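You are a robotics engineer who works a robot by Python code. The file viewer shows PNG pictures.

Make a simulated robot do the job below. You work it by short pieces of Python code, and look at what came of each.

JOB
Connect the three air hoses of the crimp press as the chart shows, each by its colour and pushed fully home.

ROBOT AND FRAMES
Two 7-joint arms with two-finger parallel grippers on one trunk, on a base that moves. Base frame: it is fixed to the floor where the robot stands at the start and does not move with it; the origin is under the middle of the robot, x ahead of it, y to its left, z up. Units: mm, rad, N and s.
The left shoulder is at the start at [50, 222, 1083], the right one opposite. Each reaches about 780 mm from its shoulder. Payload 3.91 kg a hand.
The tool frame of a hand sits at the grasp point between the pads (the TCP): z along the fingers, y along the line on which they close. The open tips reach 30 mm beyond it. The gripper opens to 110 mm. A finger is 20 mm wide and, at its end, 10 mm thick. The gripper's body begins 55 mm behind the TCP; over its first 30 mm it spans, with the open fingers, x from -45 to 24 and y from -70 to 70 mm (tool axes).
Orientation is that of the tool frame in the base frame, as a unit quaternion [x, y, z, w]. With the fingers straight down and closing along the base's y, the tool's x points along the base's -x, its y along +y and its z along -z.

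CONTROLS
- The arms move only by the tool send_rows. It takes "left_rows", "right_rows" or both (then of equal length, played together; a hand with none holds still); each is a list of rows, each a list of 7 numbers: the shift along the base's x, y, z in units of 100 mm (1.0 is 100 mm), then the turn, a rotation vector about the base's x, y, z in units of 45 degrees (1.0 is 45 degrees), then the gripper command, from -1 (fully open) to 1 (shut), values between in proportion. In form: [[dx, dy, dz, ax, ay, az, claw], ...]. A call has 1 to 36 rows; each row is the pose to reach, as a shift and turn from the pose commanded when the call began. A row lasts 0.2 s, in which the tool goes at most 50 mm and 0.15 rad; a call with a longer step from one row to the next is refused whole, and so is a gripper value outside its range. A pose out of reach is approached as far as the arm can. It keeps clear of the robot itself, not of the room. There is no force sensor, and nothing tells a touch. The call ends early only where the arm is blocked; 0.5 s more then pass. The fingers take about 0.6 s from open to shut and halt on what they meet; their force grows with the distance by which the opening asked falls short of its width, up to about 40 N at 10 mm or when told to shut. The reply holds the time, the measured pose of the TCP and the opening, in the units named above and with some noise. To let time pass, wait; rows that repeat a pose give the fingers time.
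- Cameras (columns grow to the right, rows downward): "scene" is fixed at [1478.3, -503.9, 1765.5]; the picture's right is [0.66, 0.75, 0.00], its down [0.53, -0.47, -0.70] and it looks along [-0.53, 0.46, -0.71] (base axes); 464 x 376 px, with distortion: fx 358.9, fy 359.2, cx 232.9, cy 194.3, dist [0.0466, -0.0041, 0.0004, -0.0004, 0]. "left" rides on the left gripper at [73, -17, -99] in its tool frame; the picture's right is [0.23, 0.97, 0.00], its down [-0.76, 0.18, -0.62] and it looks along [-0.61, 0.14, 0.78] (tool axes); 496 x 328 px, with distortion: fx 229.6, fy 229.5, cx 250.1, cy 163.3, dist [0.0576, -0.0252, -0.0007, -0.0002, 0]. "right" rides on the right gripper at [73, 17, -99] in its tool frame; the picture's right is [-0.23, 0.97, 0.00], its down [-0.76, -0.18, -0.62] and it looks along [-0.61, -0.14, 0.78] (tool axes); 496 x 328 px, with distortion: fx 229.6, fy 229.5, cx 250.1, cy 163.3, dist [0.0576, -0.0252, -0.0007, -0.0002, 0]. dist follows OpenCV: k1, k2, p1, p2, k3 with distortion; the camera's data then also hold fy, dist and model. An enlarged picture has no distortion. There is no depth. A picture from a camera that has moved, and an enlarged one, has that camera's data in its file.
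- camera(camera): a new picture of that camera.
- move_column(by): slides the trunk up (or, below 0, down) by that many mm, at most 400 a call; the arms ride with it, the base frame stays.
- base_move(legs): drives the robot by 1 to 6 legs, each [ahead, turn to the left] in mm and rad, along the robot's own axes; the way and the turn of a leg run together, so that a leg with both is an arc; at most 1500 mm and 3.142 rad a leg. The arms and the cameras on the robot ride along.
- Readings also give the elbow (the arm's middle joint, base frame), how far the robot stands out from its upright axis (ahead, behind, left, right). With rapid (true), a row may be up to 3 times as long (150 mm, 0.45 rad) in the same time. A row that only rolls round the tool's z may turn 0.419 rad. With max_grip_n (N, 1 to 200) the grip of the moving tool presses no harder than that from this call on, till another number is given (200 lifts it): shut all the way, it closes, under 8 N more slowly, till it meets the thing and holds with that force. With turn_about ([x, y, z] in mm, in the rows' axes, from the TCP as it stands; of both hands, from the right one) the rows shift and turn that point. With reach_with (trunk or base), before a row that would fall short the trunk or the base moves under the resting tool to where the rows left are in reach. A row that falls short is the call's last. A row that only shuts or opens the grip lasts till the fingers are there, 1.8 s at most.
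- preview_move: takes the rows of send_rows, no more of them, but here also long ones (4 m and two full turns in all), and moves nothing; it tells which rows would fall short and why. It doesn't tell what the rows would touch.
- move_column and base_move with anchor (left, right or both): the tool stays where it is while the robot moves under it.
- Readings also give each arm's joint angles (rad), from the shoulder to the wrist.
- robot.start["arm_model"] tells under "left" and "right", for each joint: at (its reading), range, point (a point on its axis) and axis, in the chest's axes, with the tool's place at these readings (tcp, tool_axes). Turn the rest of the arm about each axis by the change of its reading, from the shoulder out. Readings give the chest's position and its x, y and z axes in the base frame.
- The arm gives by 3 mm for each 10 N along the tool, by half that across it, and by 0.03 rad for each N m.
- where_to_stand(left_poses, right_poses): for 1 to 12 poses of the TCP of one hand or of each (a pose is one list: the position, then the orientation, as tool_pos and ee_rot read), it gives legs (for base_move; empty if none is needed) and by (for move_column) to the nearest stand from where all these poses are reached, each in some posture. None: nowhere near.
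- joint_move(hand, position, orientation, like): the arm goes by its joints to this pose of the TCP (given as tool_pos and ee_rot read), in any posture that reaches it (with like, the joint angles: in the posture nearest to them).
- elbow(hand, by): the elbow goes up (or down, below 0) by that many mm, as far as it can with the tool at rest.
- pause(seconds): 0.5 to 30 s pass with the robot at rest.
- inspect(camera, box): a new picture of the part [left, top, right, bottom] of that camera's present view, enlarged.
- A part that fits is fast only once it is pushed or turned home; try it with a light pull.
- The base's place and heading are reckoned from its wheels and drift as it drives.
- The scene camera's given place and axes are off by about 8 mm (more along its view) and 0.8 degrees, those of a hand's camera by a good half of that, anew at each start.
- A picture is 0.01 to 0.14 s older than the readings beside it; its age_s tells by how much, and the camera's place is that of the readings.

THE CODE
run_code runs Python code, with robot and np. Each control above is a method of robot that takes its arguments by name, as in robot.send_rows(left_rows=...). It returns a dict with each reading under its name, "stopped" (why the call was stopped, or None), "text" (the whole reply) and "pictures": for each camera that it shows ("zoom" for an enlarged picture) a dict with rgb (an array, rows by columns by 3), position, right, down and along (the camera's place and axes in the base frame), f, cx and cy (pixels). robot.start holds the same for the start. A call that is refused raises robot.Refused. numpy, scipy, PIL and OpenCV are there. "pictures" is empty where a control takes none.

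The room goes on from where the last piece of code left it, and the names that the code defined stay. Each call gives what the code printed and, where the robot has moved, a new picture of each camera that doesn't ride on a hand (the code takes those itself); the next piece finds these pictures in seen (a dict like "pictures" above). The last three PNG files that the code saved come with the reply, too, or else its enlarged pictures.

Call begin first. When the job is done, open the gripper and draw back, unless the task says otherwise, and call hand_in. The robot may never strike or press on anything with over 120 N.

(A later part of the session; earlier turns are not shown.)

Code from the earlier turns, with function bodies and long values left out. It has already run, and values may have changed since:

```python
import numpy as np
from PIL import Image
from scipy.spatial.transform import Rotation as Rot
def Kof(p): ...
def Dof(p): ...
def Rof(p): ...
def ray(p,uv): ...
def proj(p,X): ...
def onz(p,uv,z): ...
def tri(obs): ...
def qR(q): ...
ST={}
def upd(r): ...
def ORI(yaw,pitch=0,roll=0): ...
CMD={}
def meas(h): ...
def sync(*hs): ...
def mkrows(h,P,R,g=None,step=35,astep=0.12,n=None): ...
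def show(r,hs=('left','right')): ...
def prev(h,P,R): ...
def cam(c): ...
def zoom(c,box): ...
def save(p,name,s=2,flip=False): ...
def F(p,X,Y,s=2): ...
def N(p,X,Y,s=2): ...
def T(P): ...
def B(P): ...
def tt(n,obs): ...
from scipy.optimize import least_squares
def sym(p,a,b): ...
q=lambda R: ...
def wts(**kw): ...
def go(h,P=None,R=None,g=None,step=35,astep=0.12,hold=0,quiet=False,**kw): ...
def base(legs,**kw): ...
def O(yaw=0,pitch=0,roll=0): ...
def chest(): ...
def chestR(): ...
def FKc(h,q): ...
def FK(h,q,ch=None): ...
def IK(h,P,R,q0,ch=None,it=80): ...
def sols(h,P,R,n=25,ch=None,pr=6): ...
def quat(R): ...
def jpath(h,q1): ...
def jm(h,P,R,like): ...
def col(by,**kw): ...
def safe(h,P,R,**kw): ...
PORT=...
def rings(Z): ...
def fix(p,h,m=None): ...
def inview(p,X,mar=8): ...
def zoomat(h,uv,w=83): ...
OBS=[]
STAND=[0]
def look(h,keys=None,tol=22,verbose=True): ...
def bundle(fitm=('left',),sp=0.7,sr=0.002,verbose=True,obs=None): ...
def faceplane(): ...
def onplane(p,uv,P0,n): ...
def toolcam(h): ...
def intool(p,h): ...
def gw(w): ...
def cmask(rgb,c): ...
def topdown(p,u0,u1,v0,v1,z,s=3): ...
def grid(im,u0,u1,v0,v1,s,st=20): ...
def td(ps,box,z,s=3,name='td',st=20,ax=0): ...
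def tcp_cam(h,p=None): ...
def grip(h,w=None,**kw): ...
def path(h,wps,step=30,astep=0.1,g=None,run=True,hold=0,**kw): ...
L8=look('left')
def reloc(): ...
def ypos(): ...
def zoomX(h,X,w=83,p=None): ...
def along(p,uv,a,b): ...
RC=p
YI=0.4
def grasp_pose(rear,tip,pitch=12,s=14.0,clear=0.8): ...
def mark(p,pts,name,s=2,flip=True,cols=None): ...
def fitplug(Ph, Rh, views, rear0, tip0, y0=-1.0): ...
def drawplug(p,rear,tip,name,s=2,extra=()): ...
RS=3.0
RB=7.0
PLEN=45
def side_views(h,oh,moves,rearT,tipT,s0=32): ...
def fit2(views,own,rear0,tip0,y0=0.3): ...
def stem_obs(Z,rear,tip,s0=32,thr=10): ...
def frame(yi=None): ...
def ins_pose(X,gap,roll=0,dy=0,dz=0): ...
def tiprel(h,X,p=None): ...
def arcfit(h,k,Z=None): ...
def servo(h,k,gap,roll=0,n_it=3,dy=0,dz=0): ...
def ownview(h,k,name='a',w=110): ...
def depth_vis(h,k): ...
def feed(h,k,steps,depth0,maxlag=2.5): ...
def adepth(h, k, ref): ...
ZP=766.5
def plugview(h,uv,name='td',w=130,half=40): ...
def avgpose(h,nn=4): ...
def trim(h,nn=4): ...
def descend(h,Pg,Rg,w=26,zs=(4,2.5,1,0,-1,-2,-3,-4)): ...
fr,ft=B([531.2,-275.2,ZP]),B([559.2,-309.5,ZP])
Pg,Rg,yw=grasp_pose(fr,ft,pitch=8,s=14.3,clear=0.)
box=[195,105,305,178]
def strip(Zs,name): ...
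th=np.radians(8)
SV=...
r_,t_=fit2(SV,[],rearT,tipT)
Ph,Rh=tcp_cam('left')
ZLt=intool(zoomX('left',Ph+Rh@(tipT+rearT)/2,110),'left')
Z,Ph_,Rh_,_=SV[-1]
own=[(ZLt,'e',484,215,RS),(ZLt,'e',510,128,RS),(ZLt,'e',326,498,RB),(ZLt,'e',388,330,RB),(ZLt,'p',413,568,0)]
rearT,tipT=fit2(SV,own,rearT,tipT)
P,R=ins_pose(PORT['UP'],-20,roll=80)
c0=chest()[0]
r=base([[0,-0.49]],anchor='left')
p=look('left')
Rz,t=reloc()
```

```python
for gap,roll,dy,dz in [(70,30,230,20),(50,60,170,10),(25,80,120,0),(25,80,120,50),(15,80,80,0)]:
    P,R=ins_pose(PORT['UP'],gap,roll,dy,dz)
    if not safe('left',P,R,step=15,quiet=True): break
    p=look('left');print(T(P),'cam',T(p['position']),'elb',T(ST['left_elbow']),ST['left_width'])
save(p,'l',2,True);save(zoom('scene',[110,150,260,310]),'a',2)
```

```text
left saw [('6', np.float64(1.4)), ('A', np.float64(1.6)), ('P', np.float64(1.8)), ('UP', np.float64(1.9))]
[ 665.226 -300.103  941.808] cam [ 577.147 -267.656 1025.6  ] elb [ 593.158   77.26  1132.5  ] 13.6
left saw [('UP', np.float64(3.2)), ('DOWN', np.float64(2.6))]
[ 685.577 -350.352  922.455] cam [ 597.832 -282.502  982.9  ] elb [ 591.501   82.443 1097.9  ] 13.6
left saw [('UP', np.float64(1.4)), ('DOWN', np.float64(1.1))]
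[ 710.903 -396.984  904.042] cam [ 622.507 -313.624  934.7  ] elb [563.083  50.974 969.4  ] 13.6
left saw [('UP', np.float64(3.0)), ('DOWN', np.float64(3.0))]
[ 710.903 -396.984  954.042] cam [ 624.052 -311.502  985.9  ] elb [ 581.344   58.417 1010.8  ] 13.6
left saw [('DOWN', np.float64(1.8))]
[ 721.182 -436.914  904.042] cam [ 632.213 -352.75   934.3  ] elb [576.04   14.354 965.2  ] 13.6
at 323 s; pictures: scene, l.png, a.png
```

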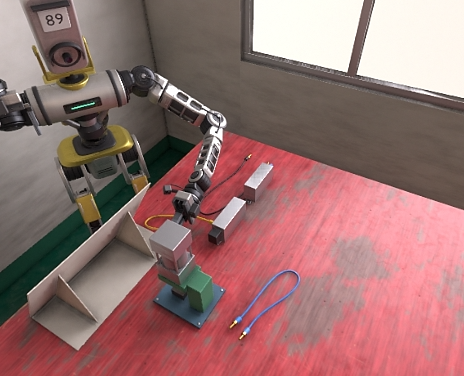

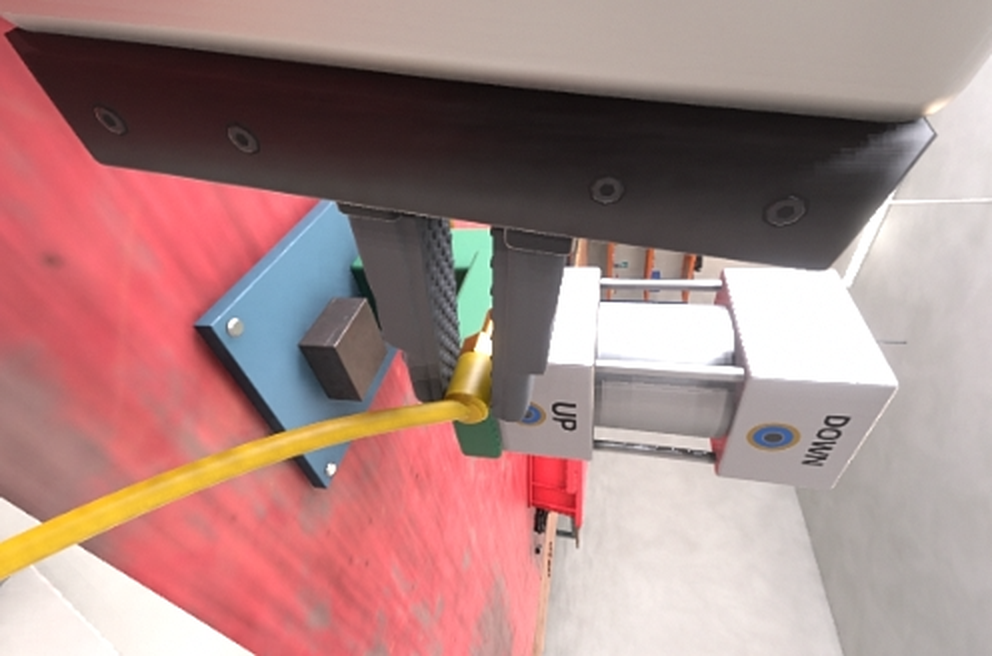

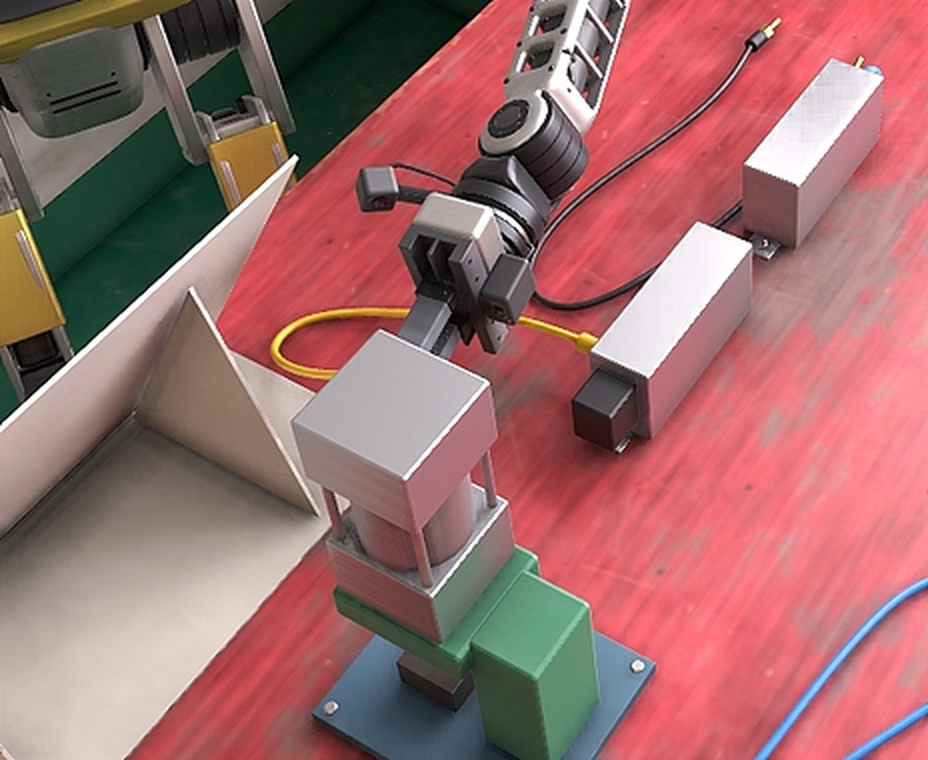

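```python
def rigid(minview=0):
    global YI
    obs=[o for o in OBS if o['stand']==STAND[0] and o['view']>=minview];views=sorted({o['view'] for o in obs});C=PORT['P'].copy()
    Zs=[fix(o['Z'],o['h']) for o in obs]
    def tf(x,X): return Rot.from_euler('z',x[3]/1000).apply(X-C)+C+x[:3]
    def f(x):
        V=x[4:].reshape(-1,6);res=[]
        for o,Z in zip(obs,Zs):
            v=V[views.index(o['view'])];c=Rot.from_rotvec(v[3:]/1000).apply(Rof(Z).T@(tf(x,PORT[o['k']])-Z['position'])+v[:3])
            res+=list((c[:2]/c[2]-(o['uv']-[Z['cx'],Z['cy']])/Z['f'])*c[2]/0.3)
        return np.r_[res,(V/[.8,.8,.8,2,2,2]).ravel(),x[2]/1.0]
    s=least_squares(f,np.zeros(4+6*len(views)),loss='soft_l1',f_scale=2)
    for k in PORT: PORT[k]=tf(s.x,PORT[k])
    d=T(PORT['2']-PORT['B']);YI=np.degrees(np.arctan2(-d[0],d[1]))
    print('shift',T(s.x[:3]),'rot mrad',s.x[3].round(1),'YI %.2f'%YI,'maxres %.1f'%np.abs(s.fun).max(),{k:T(PORT[k]).round(1).tolist() for k in ['4','A','P','UP','DOWN']})
rigid()
P,R=ins_pose(PORT['UP'],9,80,40);safe('left',P,R,step=10,quiet=True)
save(zoom('scene',[110,150,260,310]),'b',2)
P,R=ins_pose(PORT['UP'],9,80,0);safe('left',P,R,step=8,quiet=True)
p=look('left',['DOWN']);save(p,'l',2,True)
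save(zoom('scene',[110,150,260,310]),'a',2)
print(tiprel('left',PORT['UP']),arcfit('left','UP')[:2],arcfit('left','DOWN')[:2],T(p['position']))
```

```text
shift [0.763 0.149 1.055] rot mrad -1.3 YI -0.17 maxres 1.5 {'4': [772.2, -21.0, 799.8], 'A': [771.9, -192.8, 799.5], 'P': [771.7, -240.9, 799.5], 'UP': [771.6, -541.9, 900.3], 'DOWN': [771.5, -541.8, 1010.6]}
left saw [('DOWN', np.float64(0.8))]
(array([-8.707,  2.53 ,  0.698]), array([0.024, 0.141])) (array([0.806, 0.378]), (36, 0.02, 0.0)) (array([ 0.72 , -0.292]), (120, 0.03, 0.09)) [ 642.674 -430.676  936.2  ]
at 325 s; pictures: scene, b.png, l.png, a.png
```

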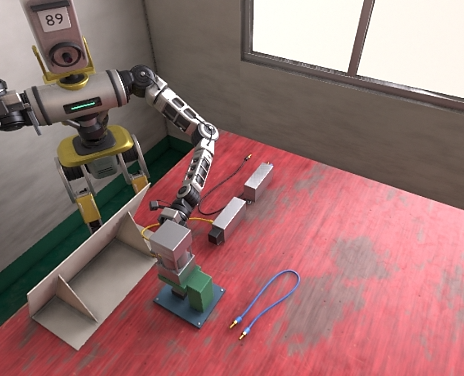

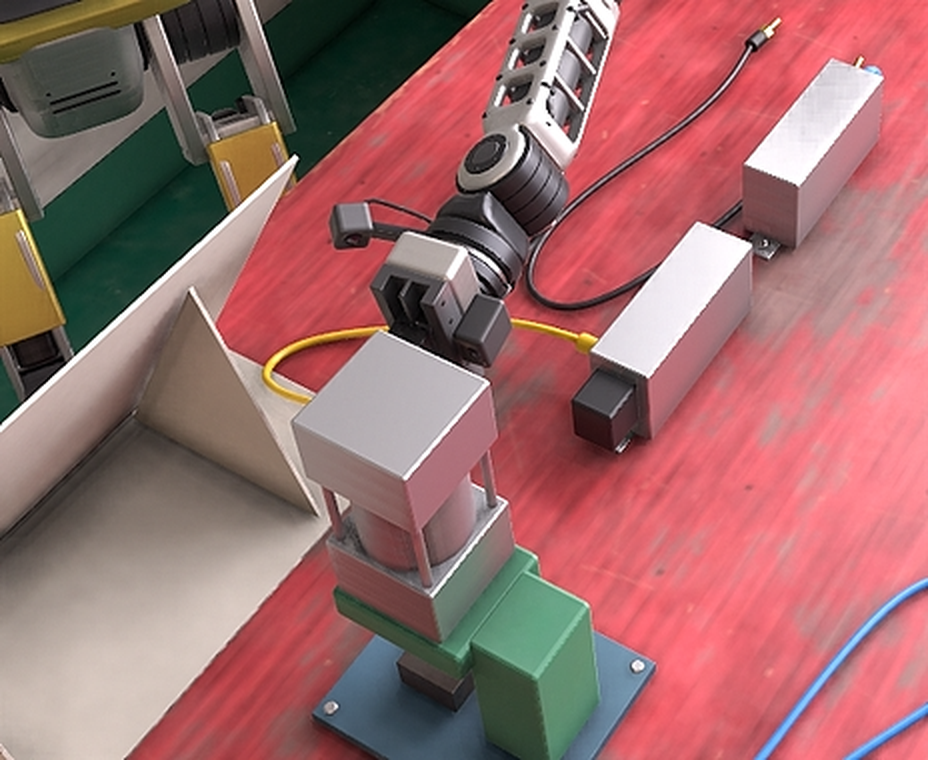

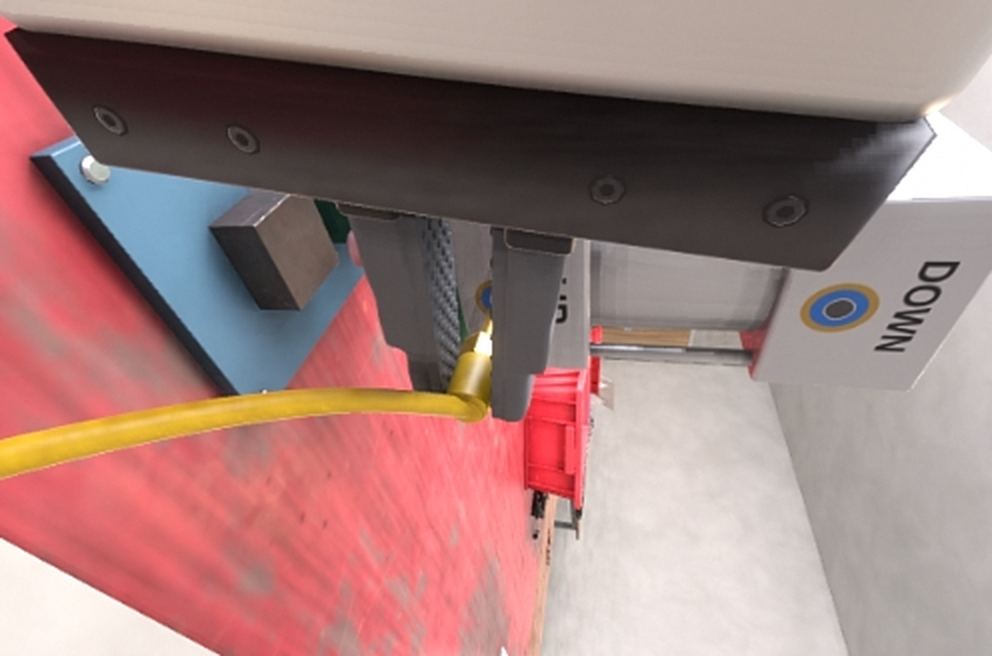

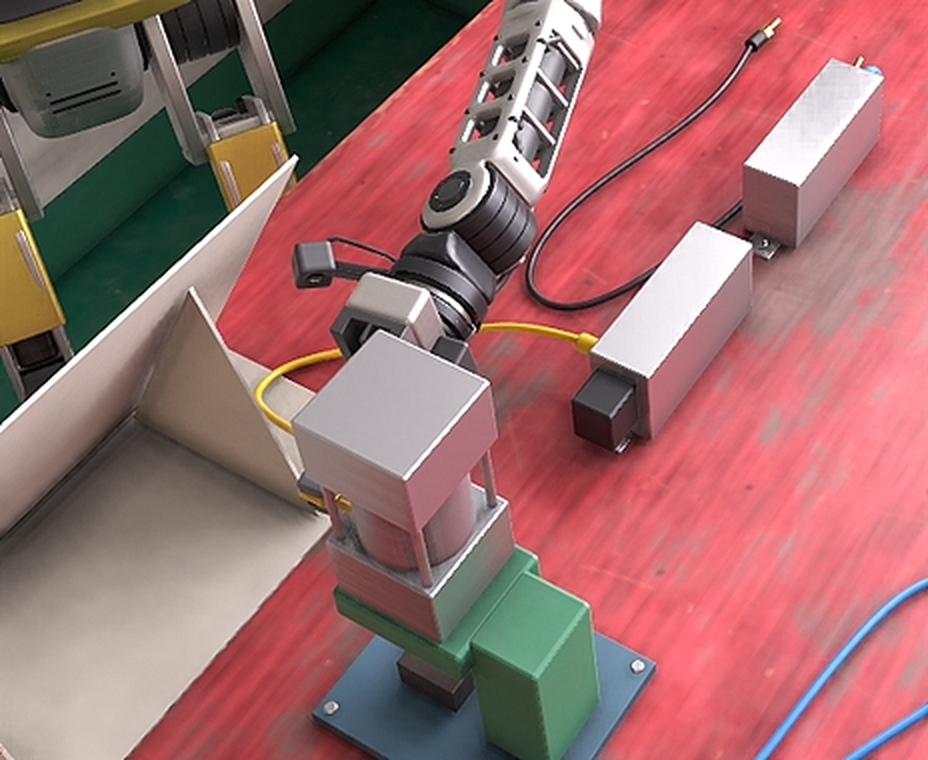

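```python
Rf=fix(RC,'right');X1=B([775.3,-535.6,899.2]);n1=B([1,0.007,0])
ob=[o for o in OBS if o['k']=='UP' and o['stand']==1]
im=Image.fromarray(RC['rgb']).rotate(180).crop((360,105,450,175)).resize((900,700),Image.LANCZOS);im.save('a.png')
L8f=fix(L8,'left');im=Image.fromarray(L8['rgb']).rotate(180).crop((360,205,450,275)).resize((900,700),Image.LANCZOS);im.save('b.png')
print(T(onplane(*F(Rf,826,283),X1,n1)),T(onplane(*F(L8f,823,487),X1,n1)))
```

```text
[ 775.326 -539.291  896.388] [ 775.3   -535.591  898.686]
at 325 s; pictures: a.png, b.png
```

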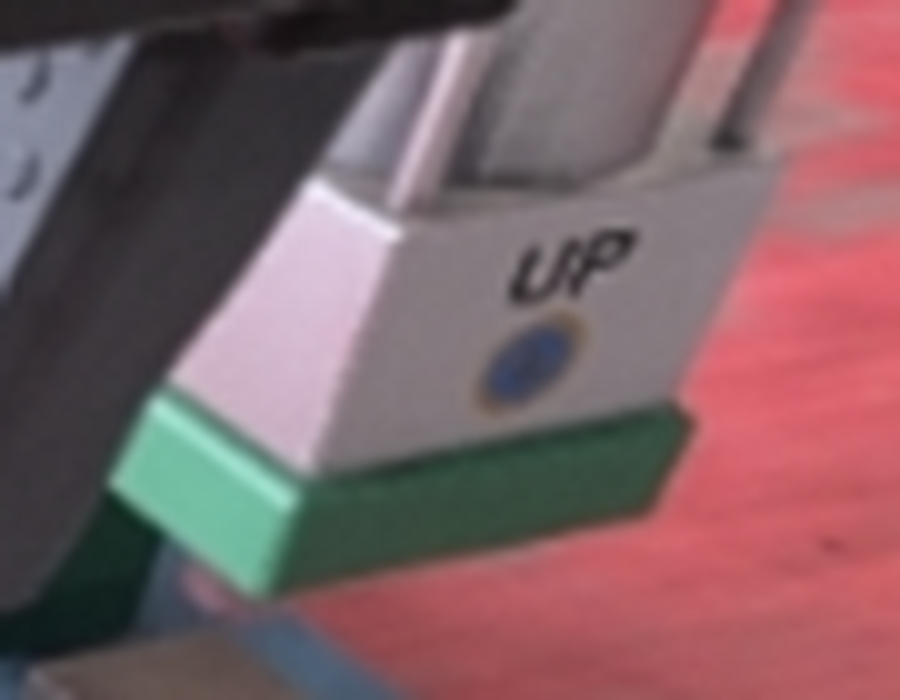

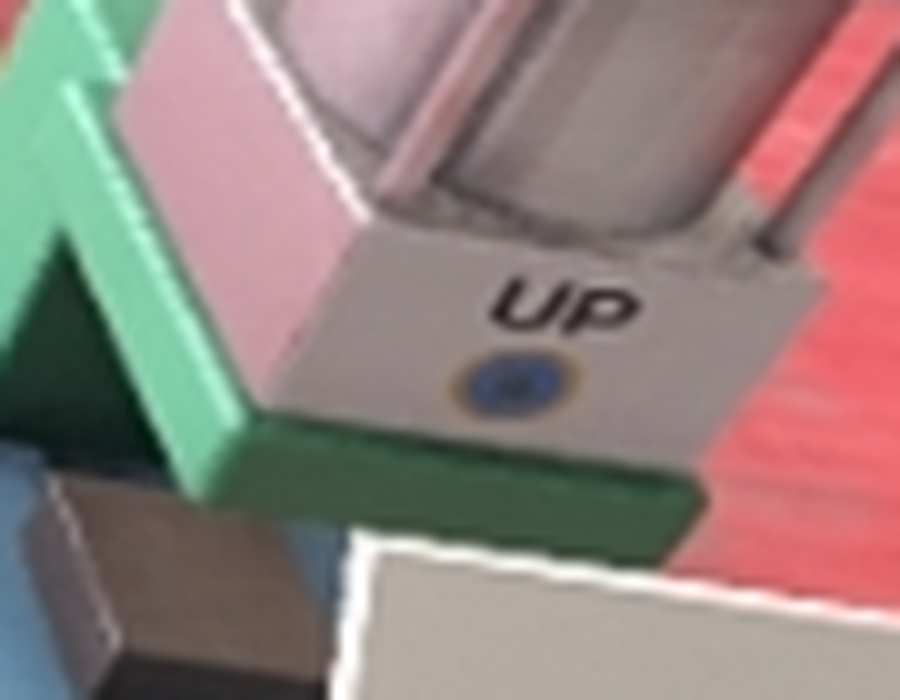

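```python
def rel2(h,k,refs):
    n,l,up=frame();e,ang=tiprel(h,PORT[k]);A=[];b=[];inf=[]
    for kk in [k]+list(refs):
        c,info,Z=arcfit(h,kk)
        if c is None or info[1]>0.15: continue
        v=PORT[kk]-Z['position'];g=np.array([v@l,v@up])/(v@n);w=1/0.1 if kk==k else 1/0.35
        # true camera = reported + t ; apparent offset c = -t_lat + g*t_n
        A+=[w*np.array([g[0],-1,0]),w*np.array([g[1],0,-1])];b+=list(w*c);inf.append((kk,info[0]))
    A+=list(np.eye(3)/1.0);b+=[0,0,0];t=np.linalg.lstsq(np.array(A),np.array(b),rcond=None)[0]
    return e+t,e,ang,inf
def servo(h,k,gap,roll=0,refs=(),n_it=5):
    n,l,up=frame()
    for i in range(n_it):
        e2,e,ang,inf=rel2(h,k,refs);print('tip',e.round(2),'=>',e2.round(2),'ang',ang.round(2),inf)
        err=np.array([-gap,0,0])-e2
        if np.abs(err[1:]).max()<0.35 and abs(err[0])<1.0 and np.abs(ang).max()<0.5: break
        if i<n_it-1:
            Rw=ins_pose(PORT[k],gap,roll)[1];Rm=tcp_cam(h)[1];dR=Rot.from_rotvec(0.6*Rot.from_matrix(Rw@Rm.T).as_rotvec()).as_matrix()
            Rn=dR@CMD[h][1];go(h,CMD[h][0]+n*err[0]+0.85*(l*err[1]+up*err[2])+CMD[h][1]@tipT-Rn@tipT,Rn,step=5,hold=2,quiet=True)
    return e2
e=servo('left','UP',4,80,['DOWN'])
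ownview('left','UP');
```

```text
tip [-8.71  2.53  0.7 ] => [-9.41  2.32  0.55] ang [0.02 0.14] [('UP', 36), ('DOWN', 120)]
tip [-4.33  0.87  0.42] => [-4.58  0.86 -0.51] ang [-0.02  0.19] [('UP', 37), ('DOWN', 120)]
tip [-4.34  0.21  0.72] => [-4.1  -0.08  0.7 ] ang [-0.08  0.14] [('UP', 42), ('DOWN', 120)]
tip [-4.42  0.33  0.6 ] => [-4.19 -0.03  0.58] ang [-0.08  0.14] [('UP', 41), ('DOWN', 120)]
tip [-5.3  -0.12 -1.42] => [-4.04 -0.47 -1.22] ang [-0.06 -0.39] [('UP', 29), ('DOWN', 120)]
at 329 s; pictures: scene, a.png
```

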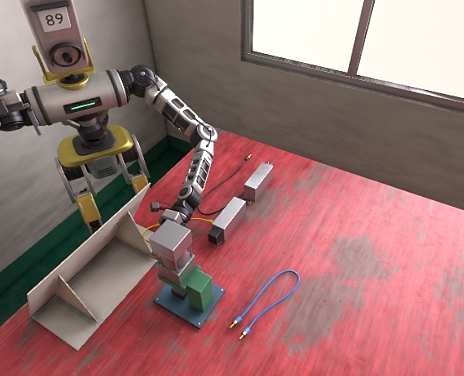

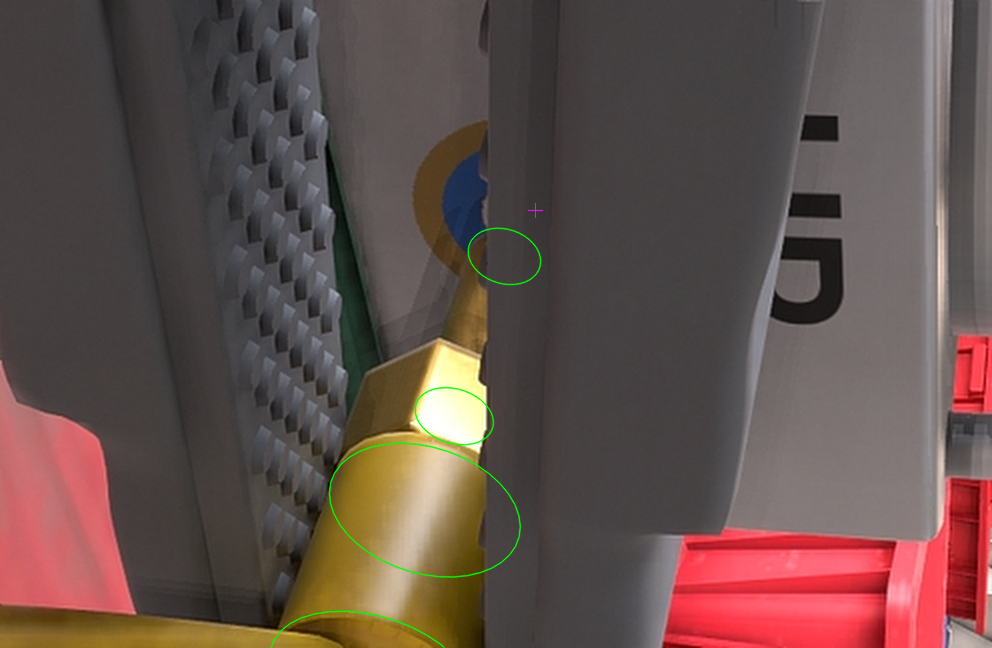

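```python
e=servo('left','UP',3,80,['DOWN'],n_it=4)
def feed(h,k,refs,steps,depth0,maxlag=2.5):
    n,l,up=frame();d=depth0
    for s in steps:
        d+=s;r=go(h,CMD[h][0]+n*s,CMD[h][1],step=2,hold=2,quiet=True)
        e2,e,ang,inf=rel2(h,k,refs);ad=adepth(h,k,refs[0]) if refs else None
        print('cmd %.1f'%d,'tip',e2.round(1),'lag %.1f'%(d-e2[0]),'adepth',ad and ad[0],'ang',ang.round(2),'w',ST[h+'_width'])
        if d-e2[0]>maxlag or r['bad']: break
    return d
if np.abs(e[1:]).max()<0.7:
    dep=feed('left','UP',['DOWN'],[3,2,2,2,2],e[0],2.2)
ownview('left','UP');
```

```text
tip [-5.3  -0.12 -1.42] => [-4.04 -0.48 -1.22] ang [-0.06 -0.39] [('UP', 29), ('DOWN', 120)]
tip [-2.3 -1.   0.4] => [-2.04  0.37  0.01] ang [-0.21 -0.37] [('UP', 41), ('DOWN', 120)]
tip [-2.12  0.66  1.03] => [-2.84  0.23  0.23] ang [-0.03  0.32] [('UP', 43), ('DOWN', 120)]
cmd 0.2 tip [-0.7  0.1  0.8] lag 0.8 adepth -0.77 ang [-0.12  0.36] w 13.6
cmd 2.2 tip [ 0.7 -0.2 -0.2] lag 1.4 adepth 0.89 ang [-0.03  0.37] w 13.6
cmd 4.2 tip [3.1 0.  0.2] lag 1.1 adepth 3.17 ang [-0.15  0.22] w 13.6
cmd 6.2 tip [ 4.7 -0.1 -0. ] lag 1.4 adepth 4.73 ang [-0.1   0.14] w 13.6
cmd 8.2 tip [ 5.4 -0.2  0.2] lag 2.7 adepth 5.06 ang [-0.12  0.04] w 13.6
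at 335 s; pictures: scene, a.png
```

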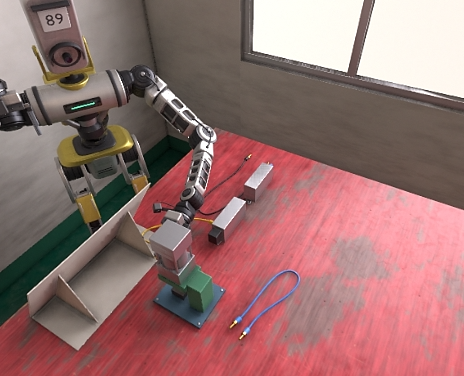

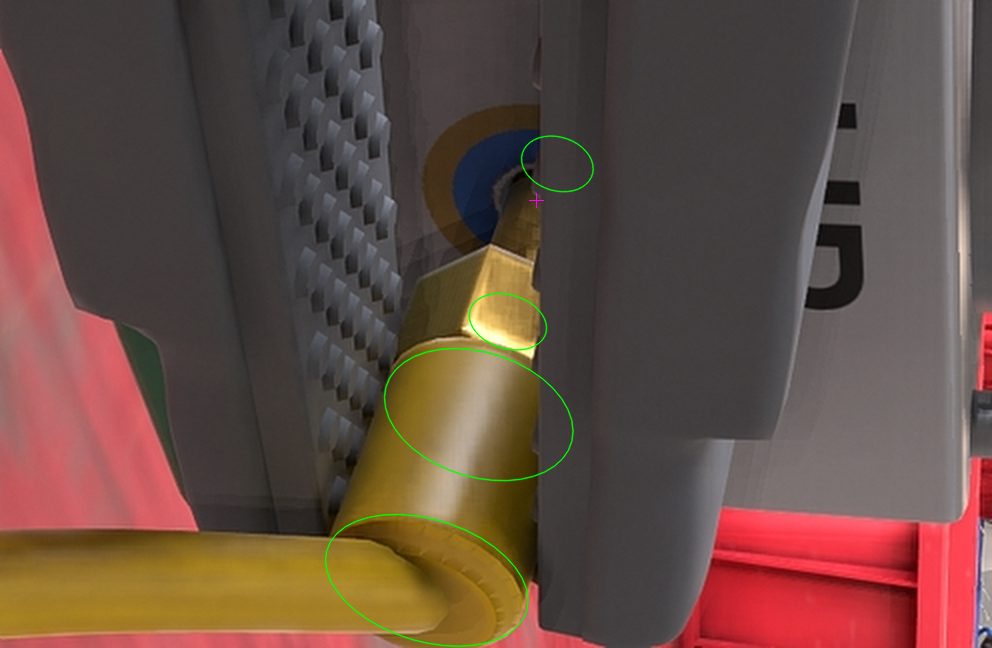

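```python
dep=feed('left','UP',['DOWN'],[2,2,2,2,2,2,2,2,2],dep,8.5)
ownview('left','UP');
```

```text
cmd 10.2 tip [ 6.6 -0.3  0.2] lag 3.5 adepth 6.47 ang [-0.02  0.07] w 13.6
cmd 12.2 tip [10.7 -0.3  0.1] lag 1.5 adepth 10.69 ang [0.22 0.12] w 13.6
cmd 14.2 tip [11.7 -0.3  0. ] lag 2.5 adepth 11.71 ang [0.05 0.21] w 13.6
cmd 16.2 tip [12.  -0.3  0.1] lag 4.2 adepth 11.9 ang [-0.21  0.01] w 13.6
cmd 18.2 tip [12.5 -0.2  0.1] lag 5.6 adepth 12.63 ang [-0.19 -0.01] w 13.6
cmd 20.2 tip [13.2 -0.3  0.1] lag 6.9 adepth 13.19 ang [-0.42 -0.07] w 13.6
cmd 22.2 tip [13.7 -0.3  0.1] lag 8.4 adepth 13.64 ang [-0.77 -0.12] w 13.6
cmd 24.2 tip [17.1 -0.4  0. ] lag 7.1 adepth 16.95 ang [-0.65 -0.03] w 13.6
cmd 26.2 tip [18.1 -0.4  0. ] lag 8.0 adepth 17.9 ang [-0.66 -0.1 ] w 13.6
at 343 s; pictures: scene, a.png
```

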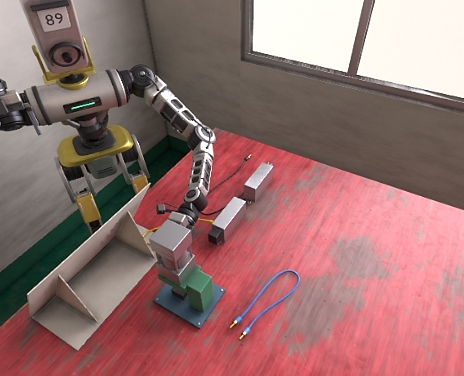

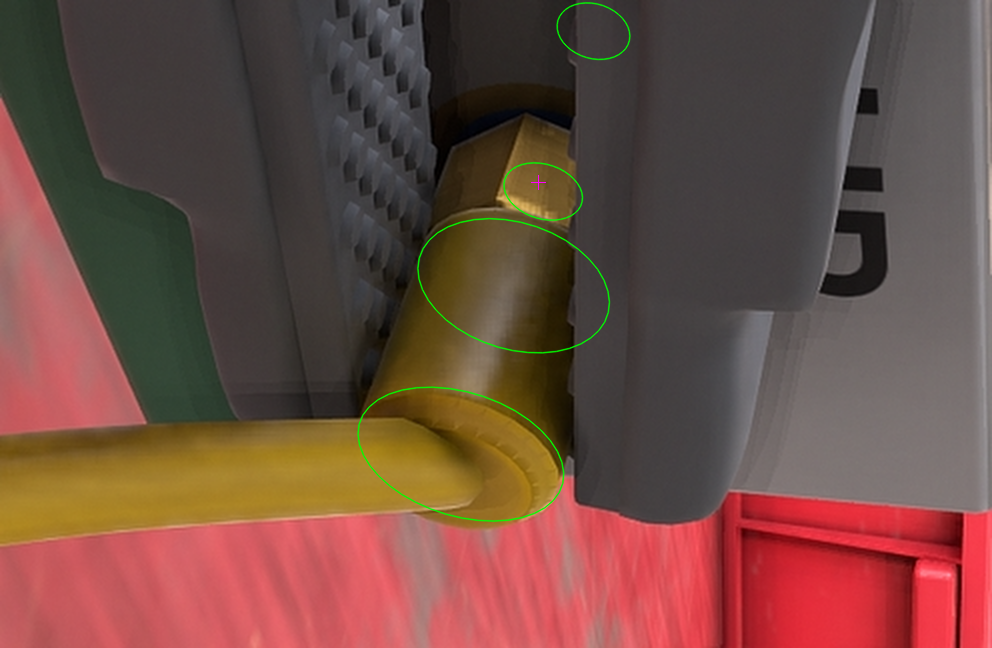

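```python
n,l,up=frame()
for s in [2,-4,-4,-3,-2,4]:
    dep+=s;go('left',CMD['left'][0]+n*s,CMD['left'][1],step=2,hold=2,quiet=True);print(round(dep,1),adepth('left','UP','DOWN'))
```

```text
28.2 (np.float64(17.94), array([-1.04, -0.32]))
24.2 (np.float64(18.29), array([-0.57, -0.35]))
20.2 (np.float64(18.29), array([-0.11, -0.26]))
17.2 (np.float64(18.12), array([0.47, 0.01]))
15.2 (np.float64(17.88), array([0.66, 0.07]))
19.2 (np.float64(17.63), array([0.07, 0.1 ]))
at 349 s; pictures: scene, 1086_zoom.png, 1090_zoom.png, 1094_zoom.png
```

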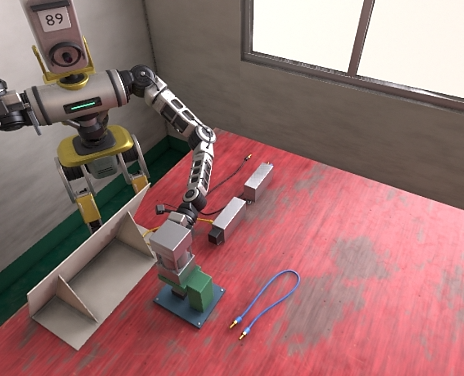

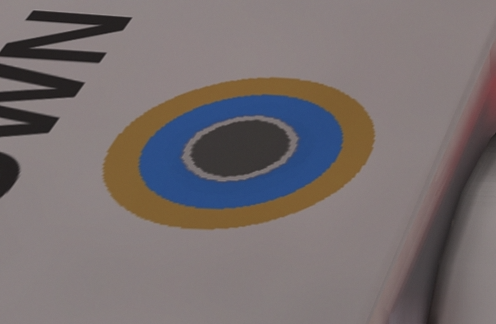

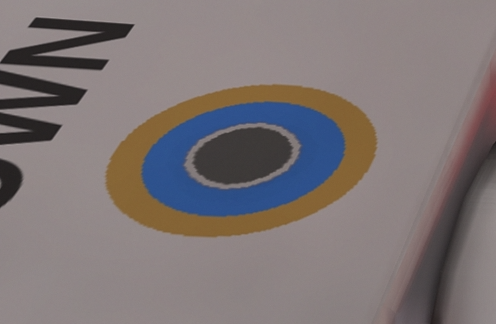

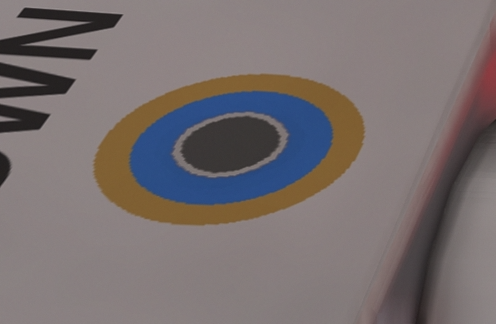

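```python
grip('left',26)
P,R=CMD['left'];go('left',P-R[:,2]*40,R,step=8,quiet=True)
go('left',CMD['left'][0]+l*60+n*5,R,step=15,g=gw(60),quiet=True)
Rv=Rot.from_euler('z',-25,degrees=True).as_matrix()@R
safe('left',B([765,-385,925]),Rv,g=-1,step=15)
p=cam('left');save(p,'l',2,True)
Z=fix(zoomX('left',PORT['UP']-n*12,83,p),'left');save(Z,'a',2,True);print(T(p['position']))
```

```text
width 26.3 None
left pos [ 845.9 -123.5  925.8] err [-1.298  1.825  0.8  ] roterr [ 0.003 -0.002 -0.004] w 109.9 q [ 0.88  0.66 -0.79  1.04  2.36 -1.15  0.01] elb [572.4, 161.5, 976.4]
[ 721.796 -270.415  956.8  ]
at 354 s; pictures: scene, l.png, a.png
```

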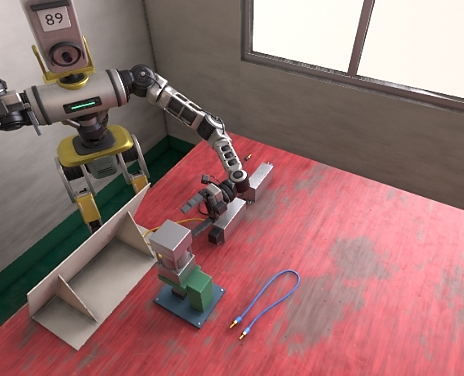

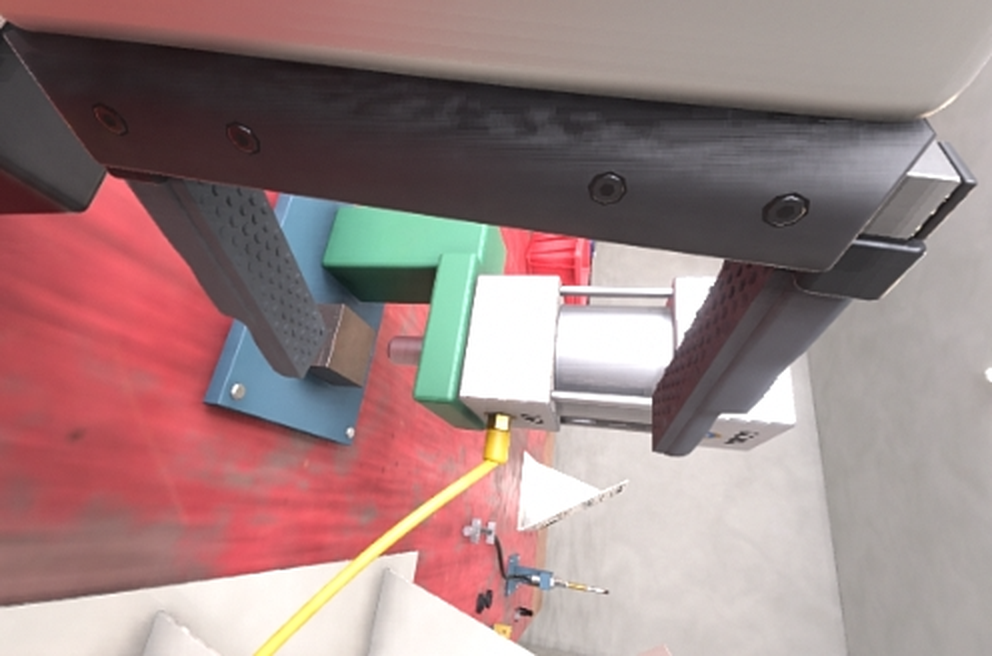

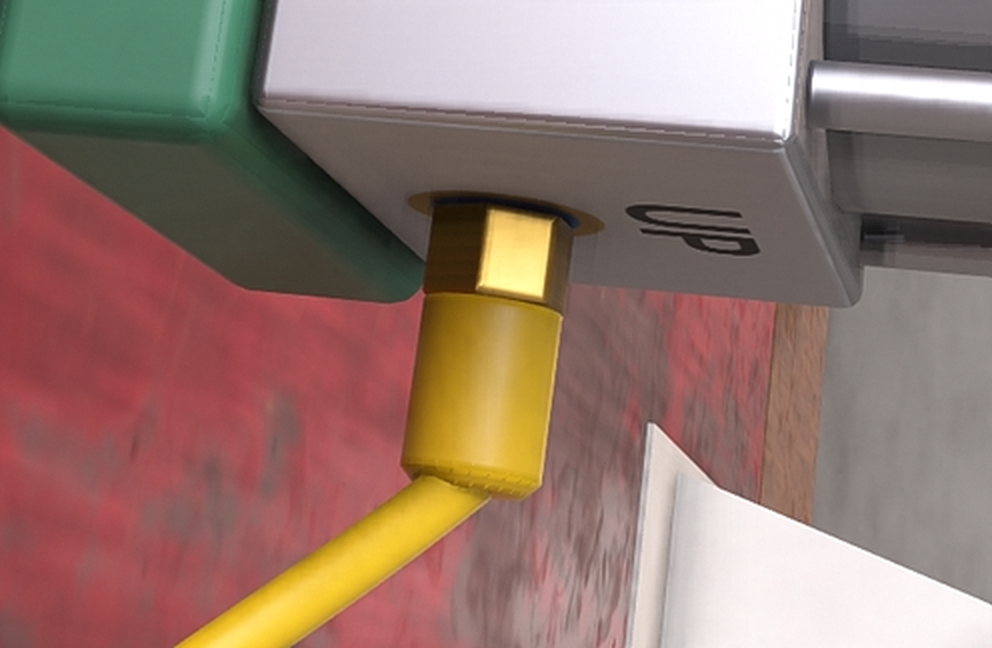

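```python
safe('left',B([730,-330,1000]),R,step=20,quiet=True)
safe('left',B([700,-150,980]),O(0,15),quiet=True)
safe('left',B([690,90,890]),O(10,10))
p=look('left');save(p,'l',2,True);LA=fix(p,'left')
td([LA],(620,840,-20,220),766,3.5)
for yaw in [85]:
    print(prev('left',B([666,110,830]),O(yaw,10)));sols('left',B([666,110,795]),O(yaw,10))
```

```text
left pos [624.6 305.7 888.6] err [-2.244  3.597 -1.4  ] roterr [-0.002 -0.002 -0.001] w 109.9 q [ 1.06  1.95 -1.4   1.95  1.5  -1.08  0.78] elb [329.2, 330.7, 1174.4]
left saw [('4', np.float64(1.3)), ('6', np.float64(1.5))]
every row is in reach
  m0.68 [ 0.78  1.77 -1.43  1.83  1.37 -1.02  2.21] elbT [ 466.  196. 1157.]
  m0.68 [-0.05  1.87 -0.8   1.83  1.52 -0.79  2.25] elbT [ 499.  167. 1202.]
  m0.68 [ 0.85  1.76 -1.49  1.83 -1.78  1.03 -0.93] elbT [ 465.  197. 1154.]
  m0.68 [ 0.79  1.77 -1.44  1.83 -1.77  1.02 -0.93] elbT [ 466.  196. 1157.]
  m0.68 [ 0.57  1.78 -1.26  1.83 -1.75  0.97 -0.92] elbT [ 473.  192. 1166.]
  m0.68 [ 0.5   1.78 -1.2   1.83 -1.74  0.96 -0.92] elbT [ 475.  190. 1170.]
at 361 s; pictures: scene, l.png, td.png
```

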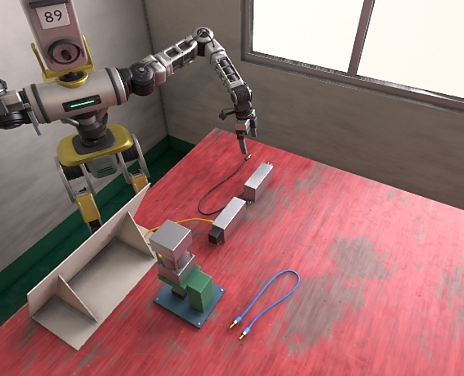

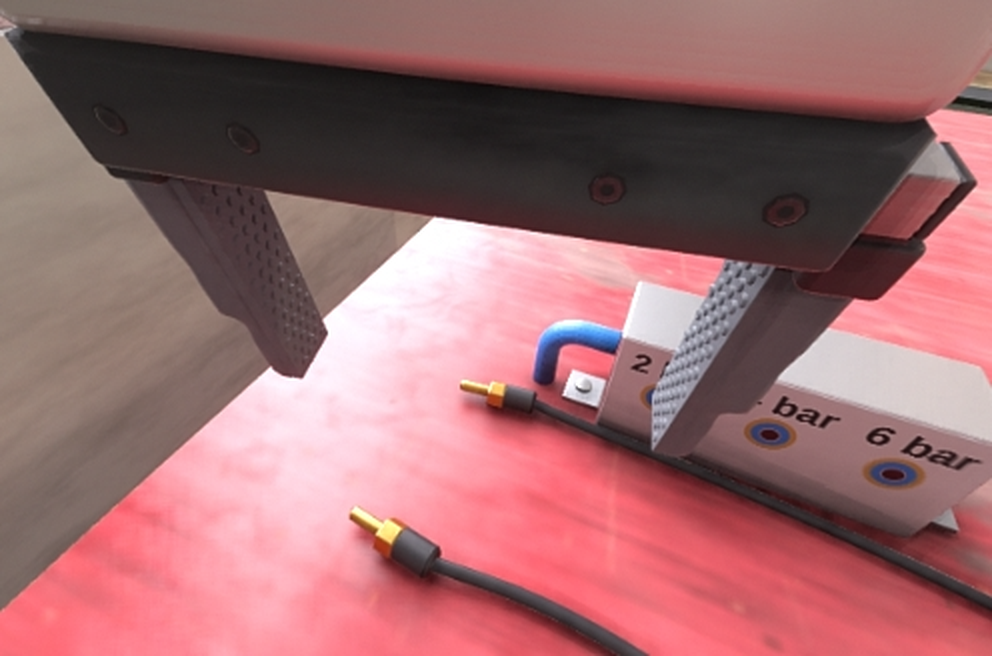

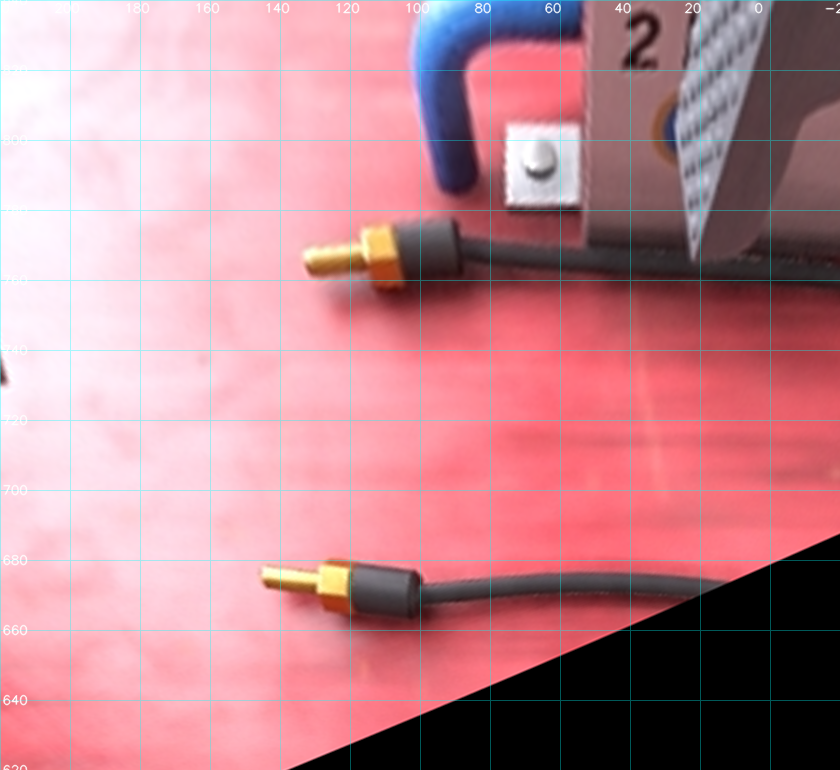

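```python
safe('left',B([671,108,845]),O(83,10),g=gw(50))
Z=plugview('left',(672,122))
```

```text
left pos [600.9 312.8 845.2] err [-2.253 -0.427  0.2  ] roterr [ 0.001 -0.002  0.004] w 50.4 q [ 0.98  1.86 -1.45  1.9   1.42 -1.18  2.12] elb [356.7, 334.4, 1164.6]
at 363 s; pictures: scene, td.png
```

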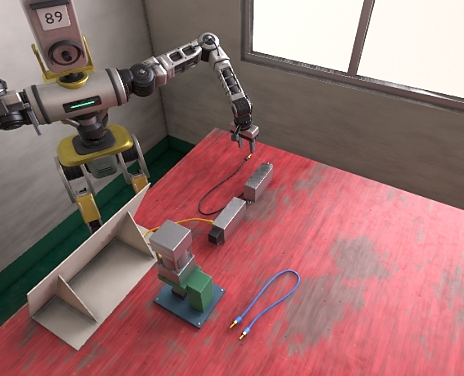

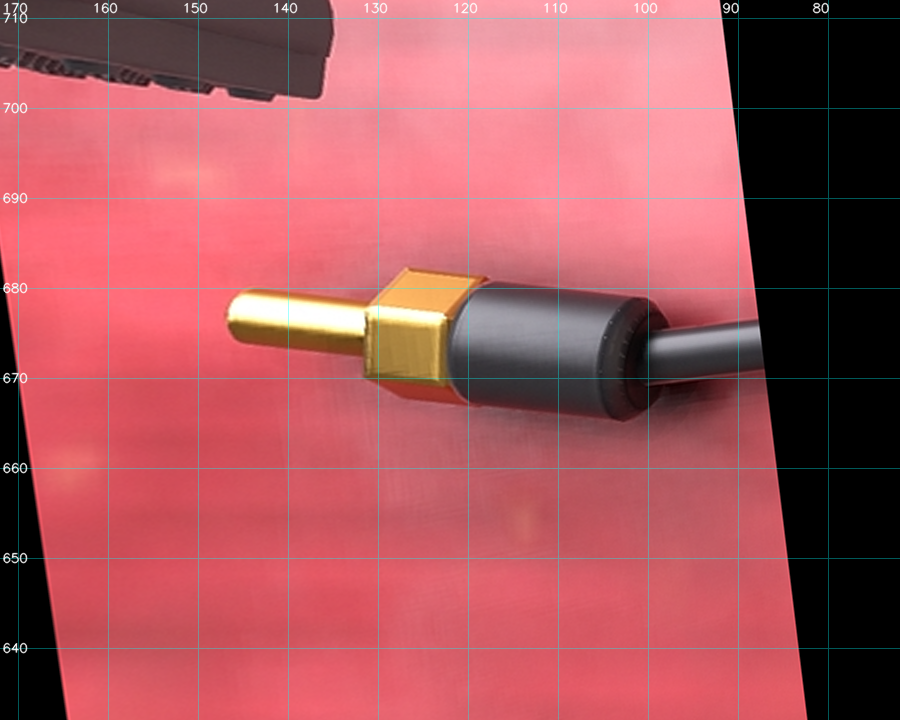

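```python
def descend(h,Pg,Rg,w=26,press=1.5):
    errs=[];rerr=[]
    for dz in [30,22,15]:
        r=safe(h,Pg+[0,0,dz],Rg,g=gw(w),step=15,quiet=True,hold=1)
        if not r: return None
        P,R=tcp_cam(h);errs.append(P-CMD[h][0]);rerr.append(Rot.from_matrix(R@Rg.T).as_rotvec())
    e=np.mean(errs,0);re=np.mean(rerr,0);print('offset',e,re*1000)
    CMD[h]=(CMD[h][0]+e,Rot.from_rotvec(re).as_matrix()@Rg)
    for dz in [6,2,-press]:
        go(h,Pg+[0,0,dz],Rg,step=4,hold=1,quiet=True);print(dz,T(tcp_cam(h)[0]-Pg))
def pluginhand(h,name='a'):
    Z=zoom(h,[190,100,310,180] if h=='left' else [186,100,306,180]);Zt=intool(Z,h)
    d=Rg.T@(ft-fr)/np.linalg.norm(ft-fr);r0=Rg.T@(fr-Pg);drawplug(Zt,r0,r0+d*PLEN,name);return r0,r0+d*PLEN
fr,ft=B([672.2,100.3,ZP]),B([677,145.2,ZP])
Pg,Rg,yw=grasp_pose(fr,ft,pitch=9,s=14.3,clear=0.)
descend('left',Pg,Rg)
rearT,tipT=pluginhand('left');print(rearT,tipT)
```

```text
offset [-1.6    1.656  0.822] [4.574 3.124 1.034]
6 [ 0.179 -1.613  6.144]
2 [-0.114 -0.54   2.324]
-1.5 [ 0.92  -0.356 -0.264]
[13.43  -0.    23.382] [-31.016  -0.     30.421]
at 367 s; pictures: scene, a.png
```

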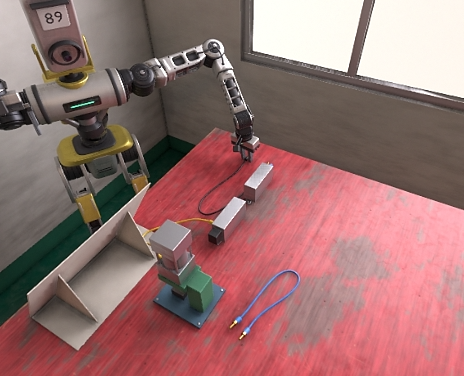

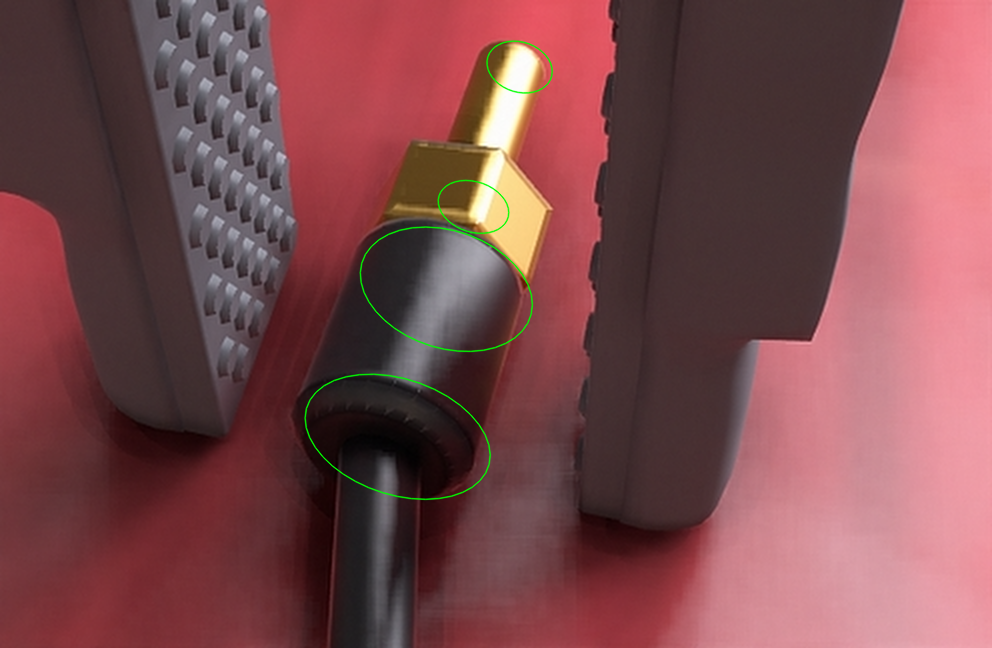

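```python
def close(h):
    bx=box if h=='left' else [191,105,301,178]
    grip(h,max_grip_n=8);Zs=[zoom(h,bx)];grip(h,max_grip_n=200);Zs.append(zoom(h,bx))
    for dz in [6,30]:
        go(h,Pg+[0,0,dz],Rg,step=4 if dz<10 else 8,quiet=True);Zs.append(zoom(h,bx));print(ST[h+'_width'])
    strip(Zs,'a')
close('left')
if ST['left_width']>12:
    path('left',[(B([650,60,920]),O(60,9)),(B([620,-50,1030]),O(10,9)),(B([625,-170,1070]),O(-45,9))],step=14,astep=0.1)
    save(zoom('scene',[110,110,290,290]),'b',2)
```

```text
width 13.9 None
width 13.2 None
13.2
13.2
left pos [ 645.2   35.1 1070.6] err [-1.57   0.257  0.6  ] roterr [ 0.006  0.005 -0.001] w 13.2 q [ 1.38  1.23 -0.87  2.18  1.72 -1.92  0.71] elb [517.9, 281.6, 1126.5]
at 379 s; pictures: scene, a.png, b.png
```

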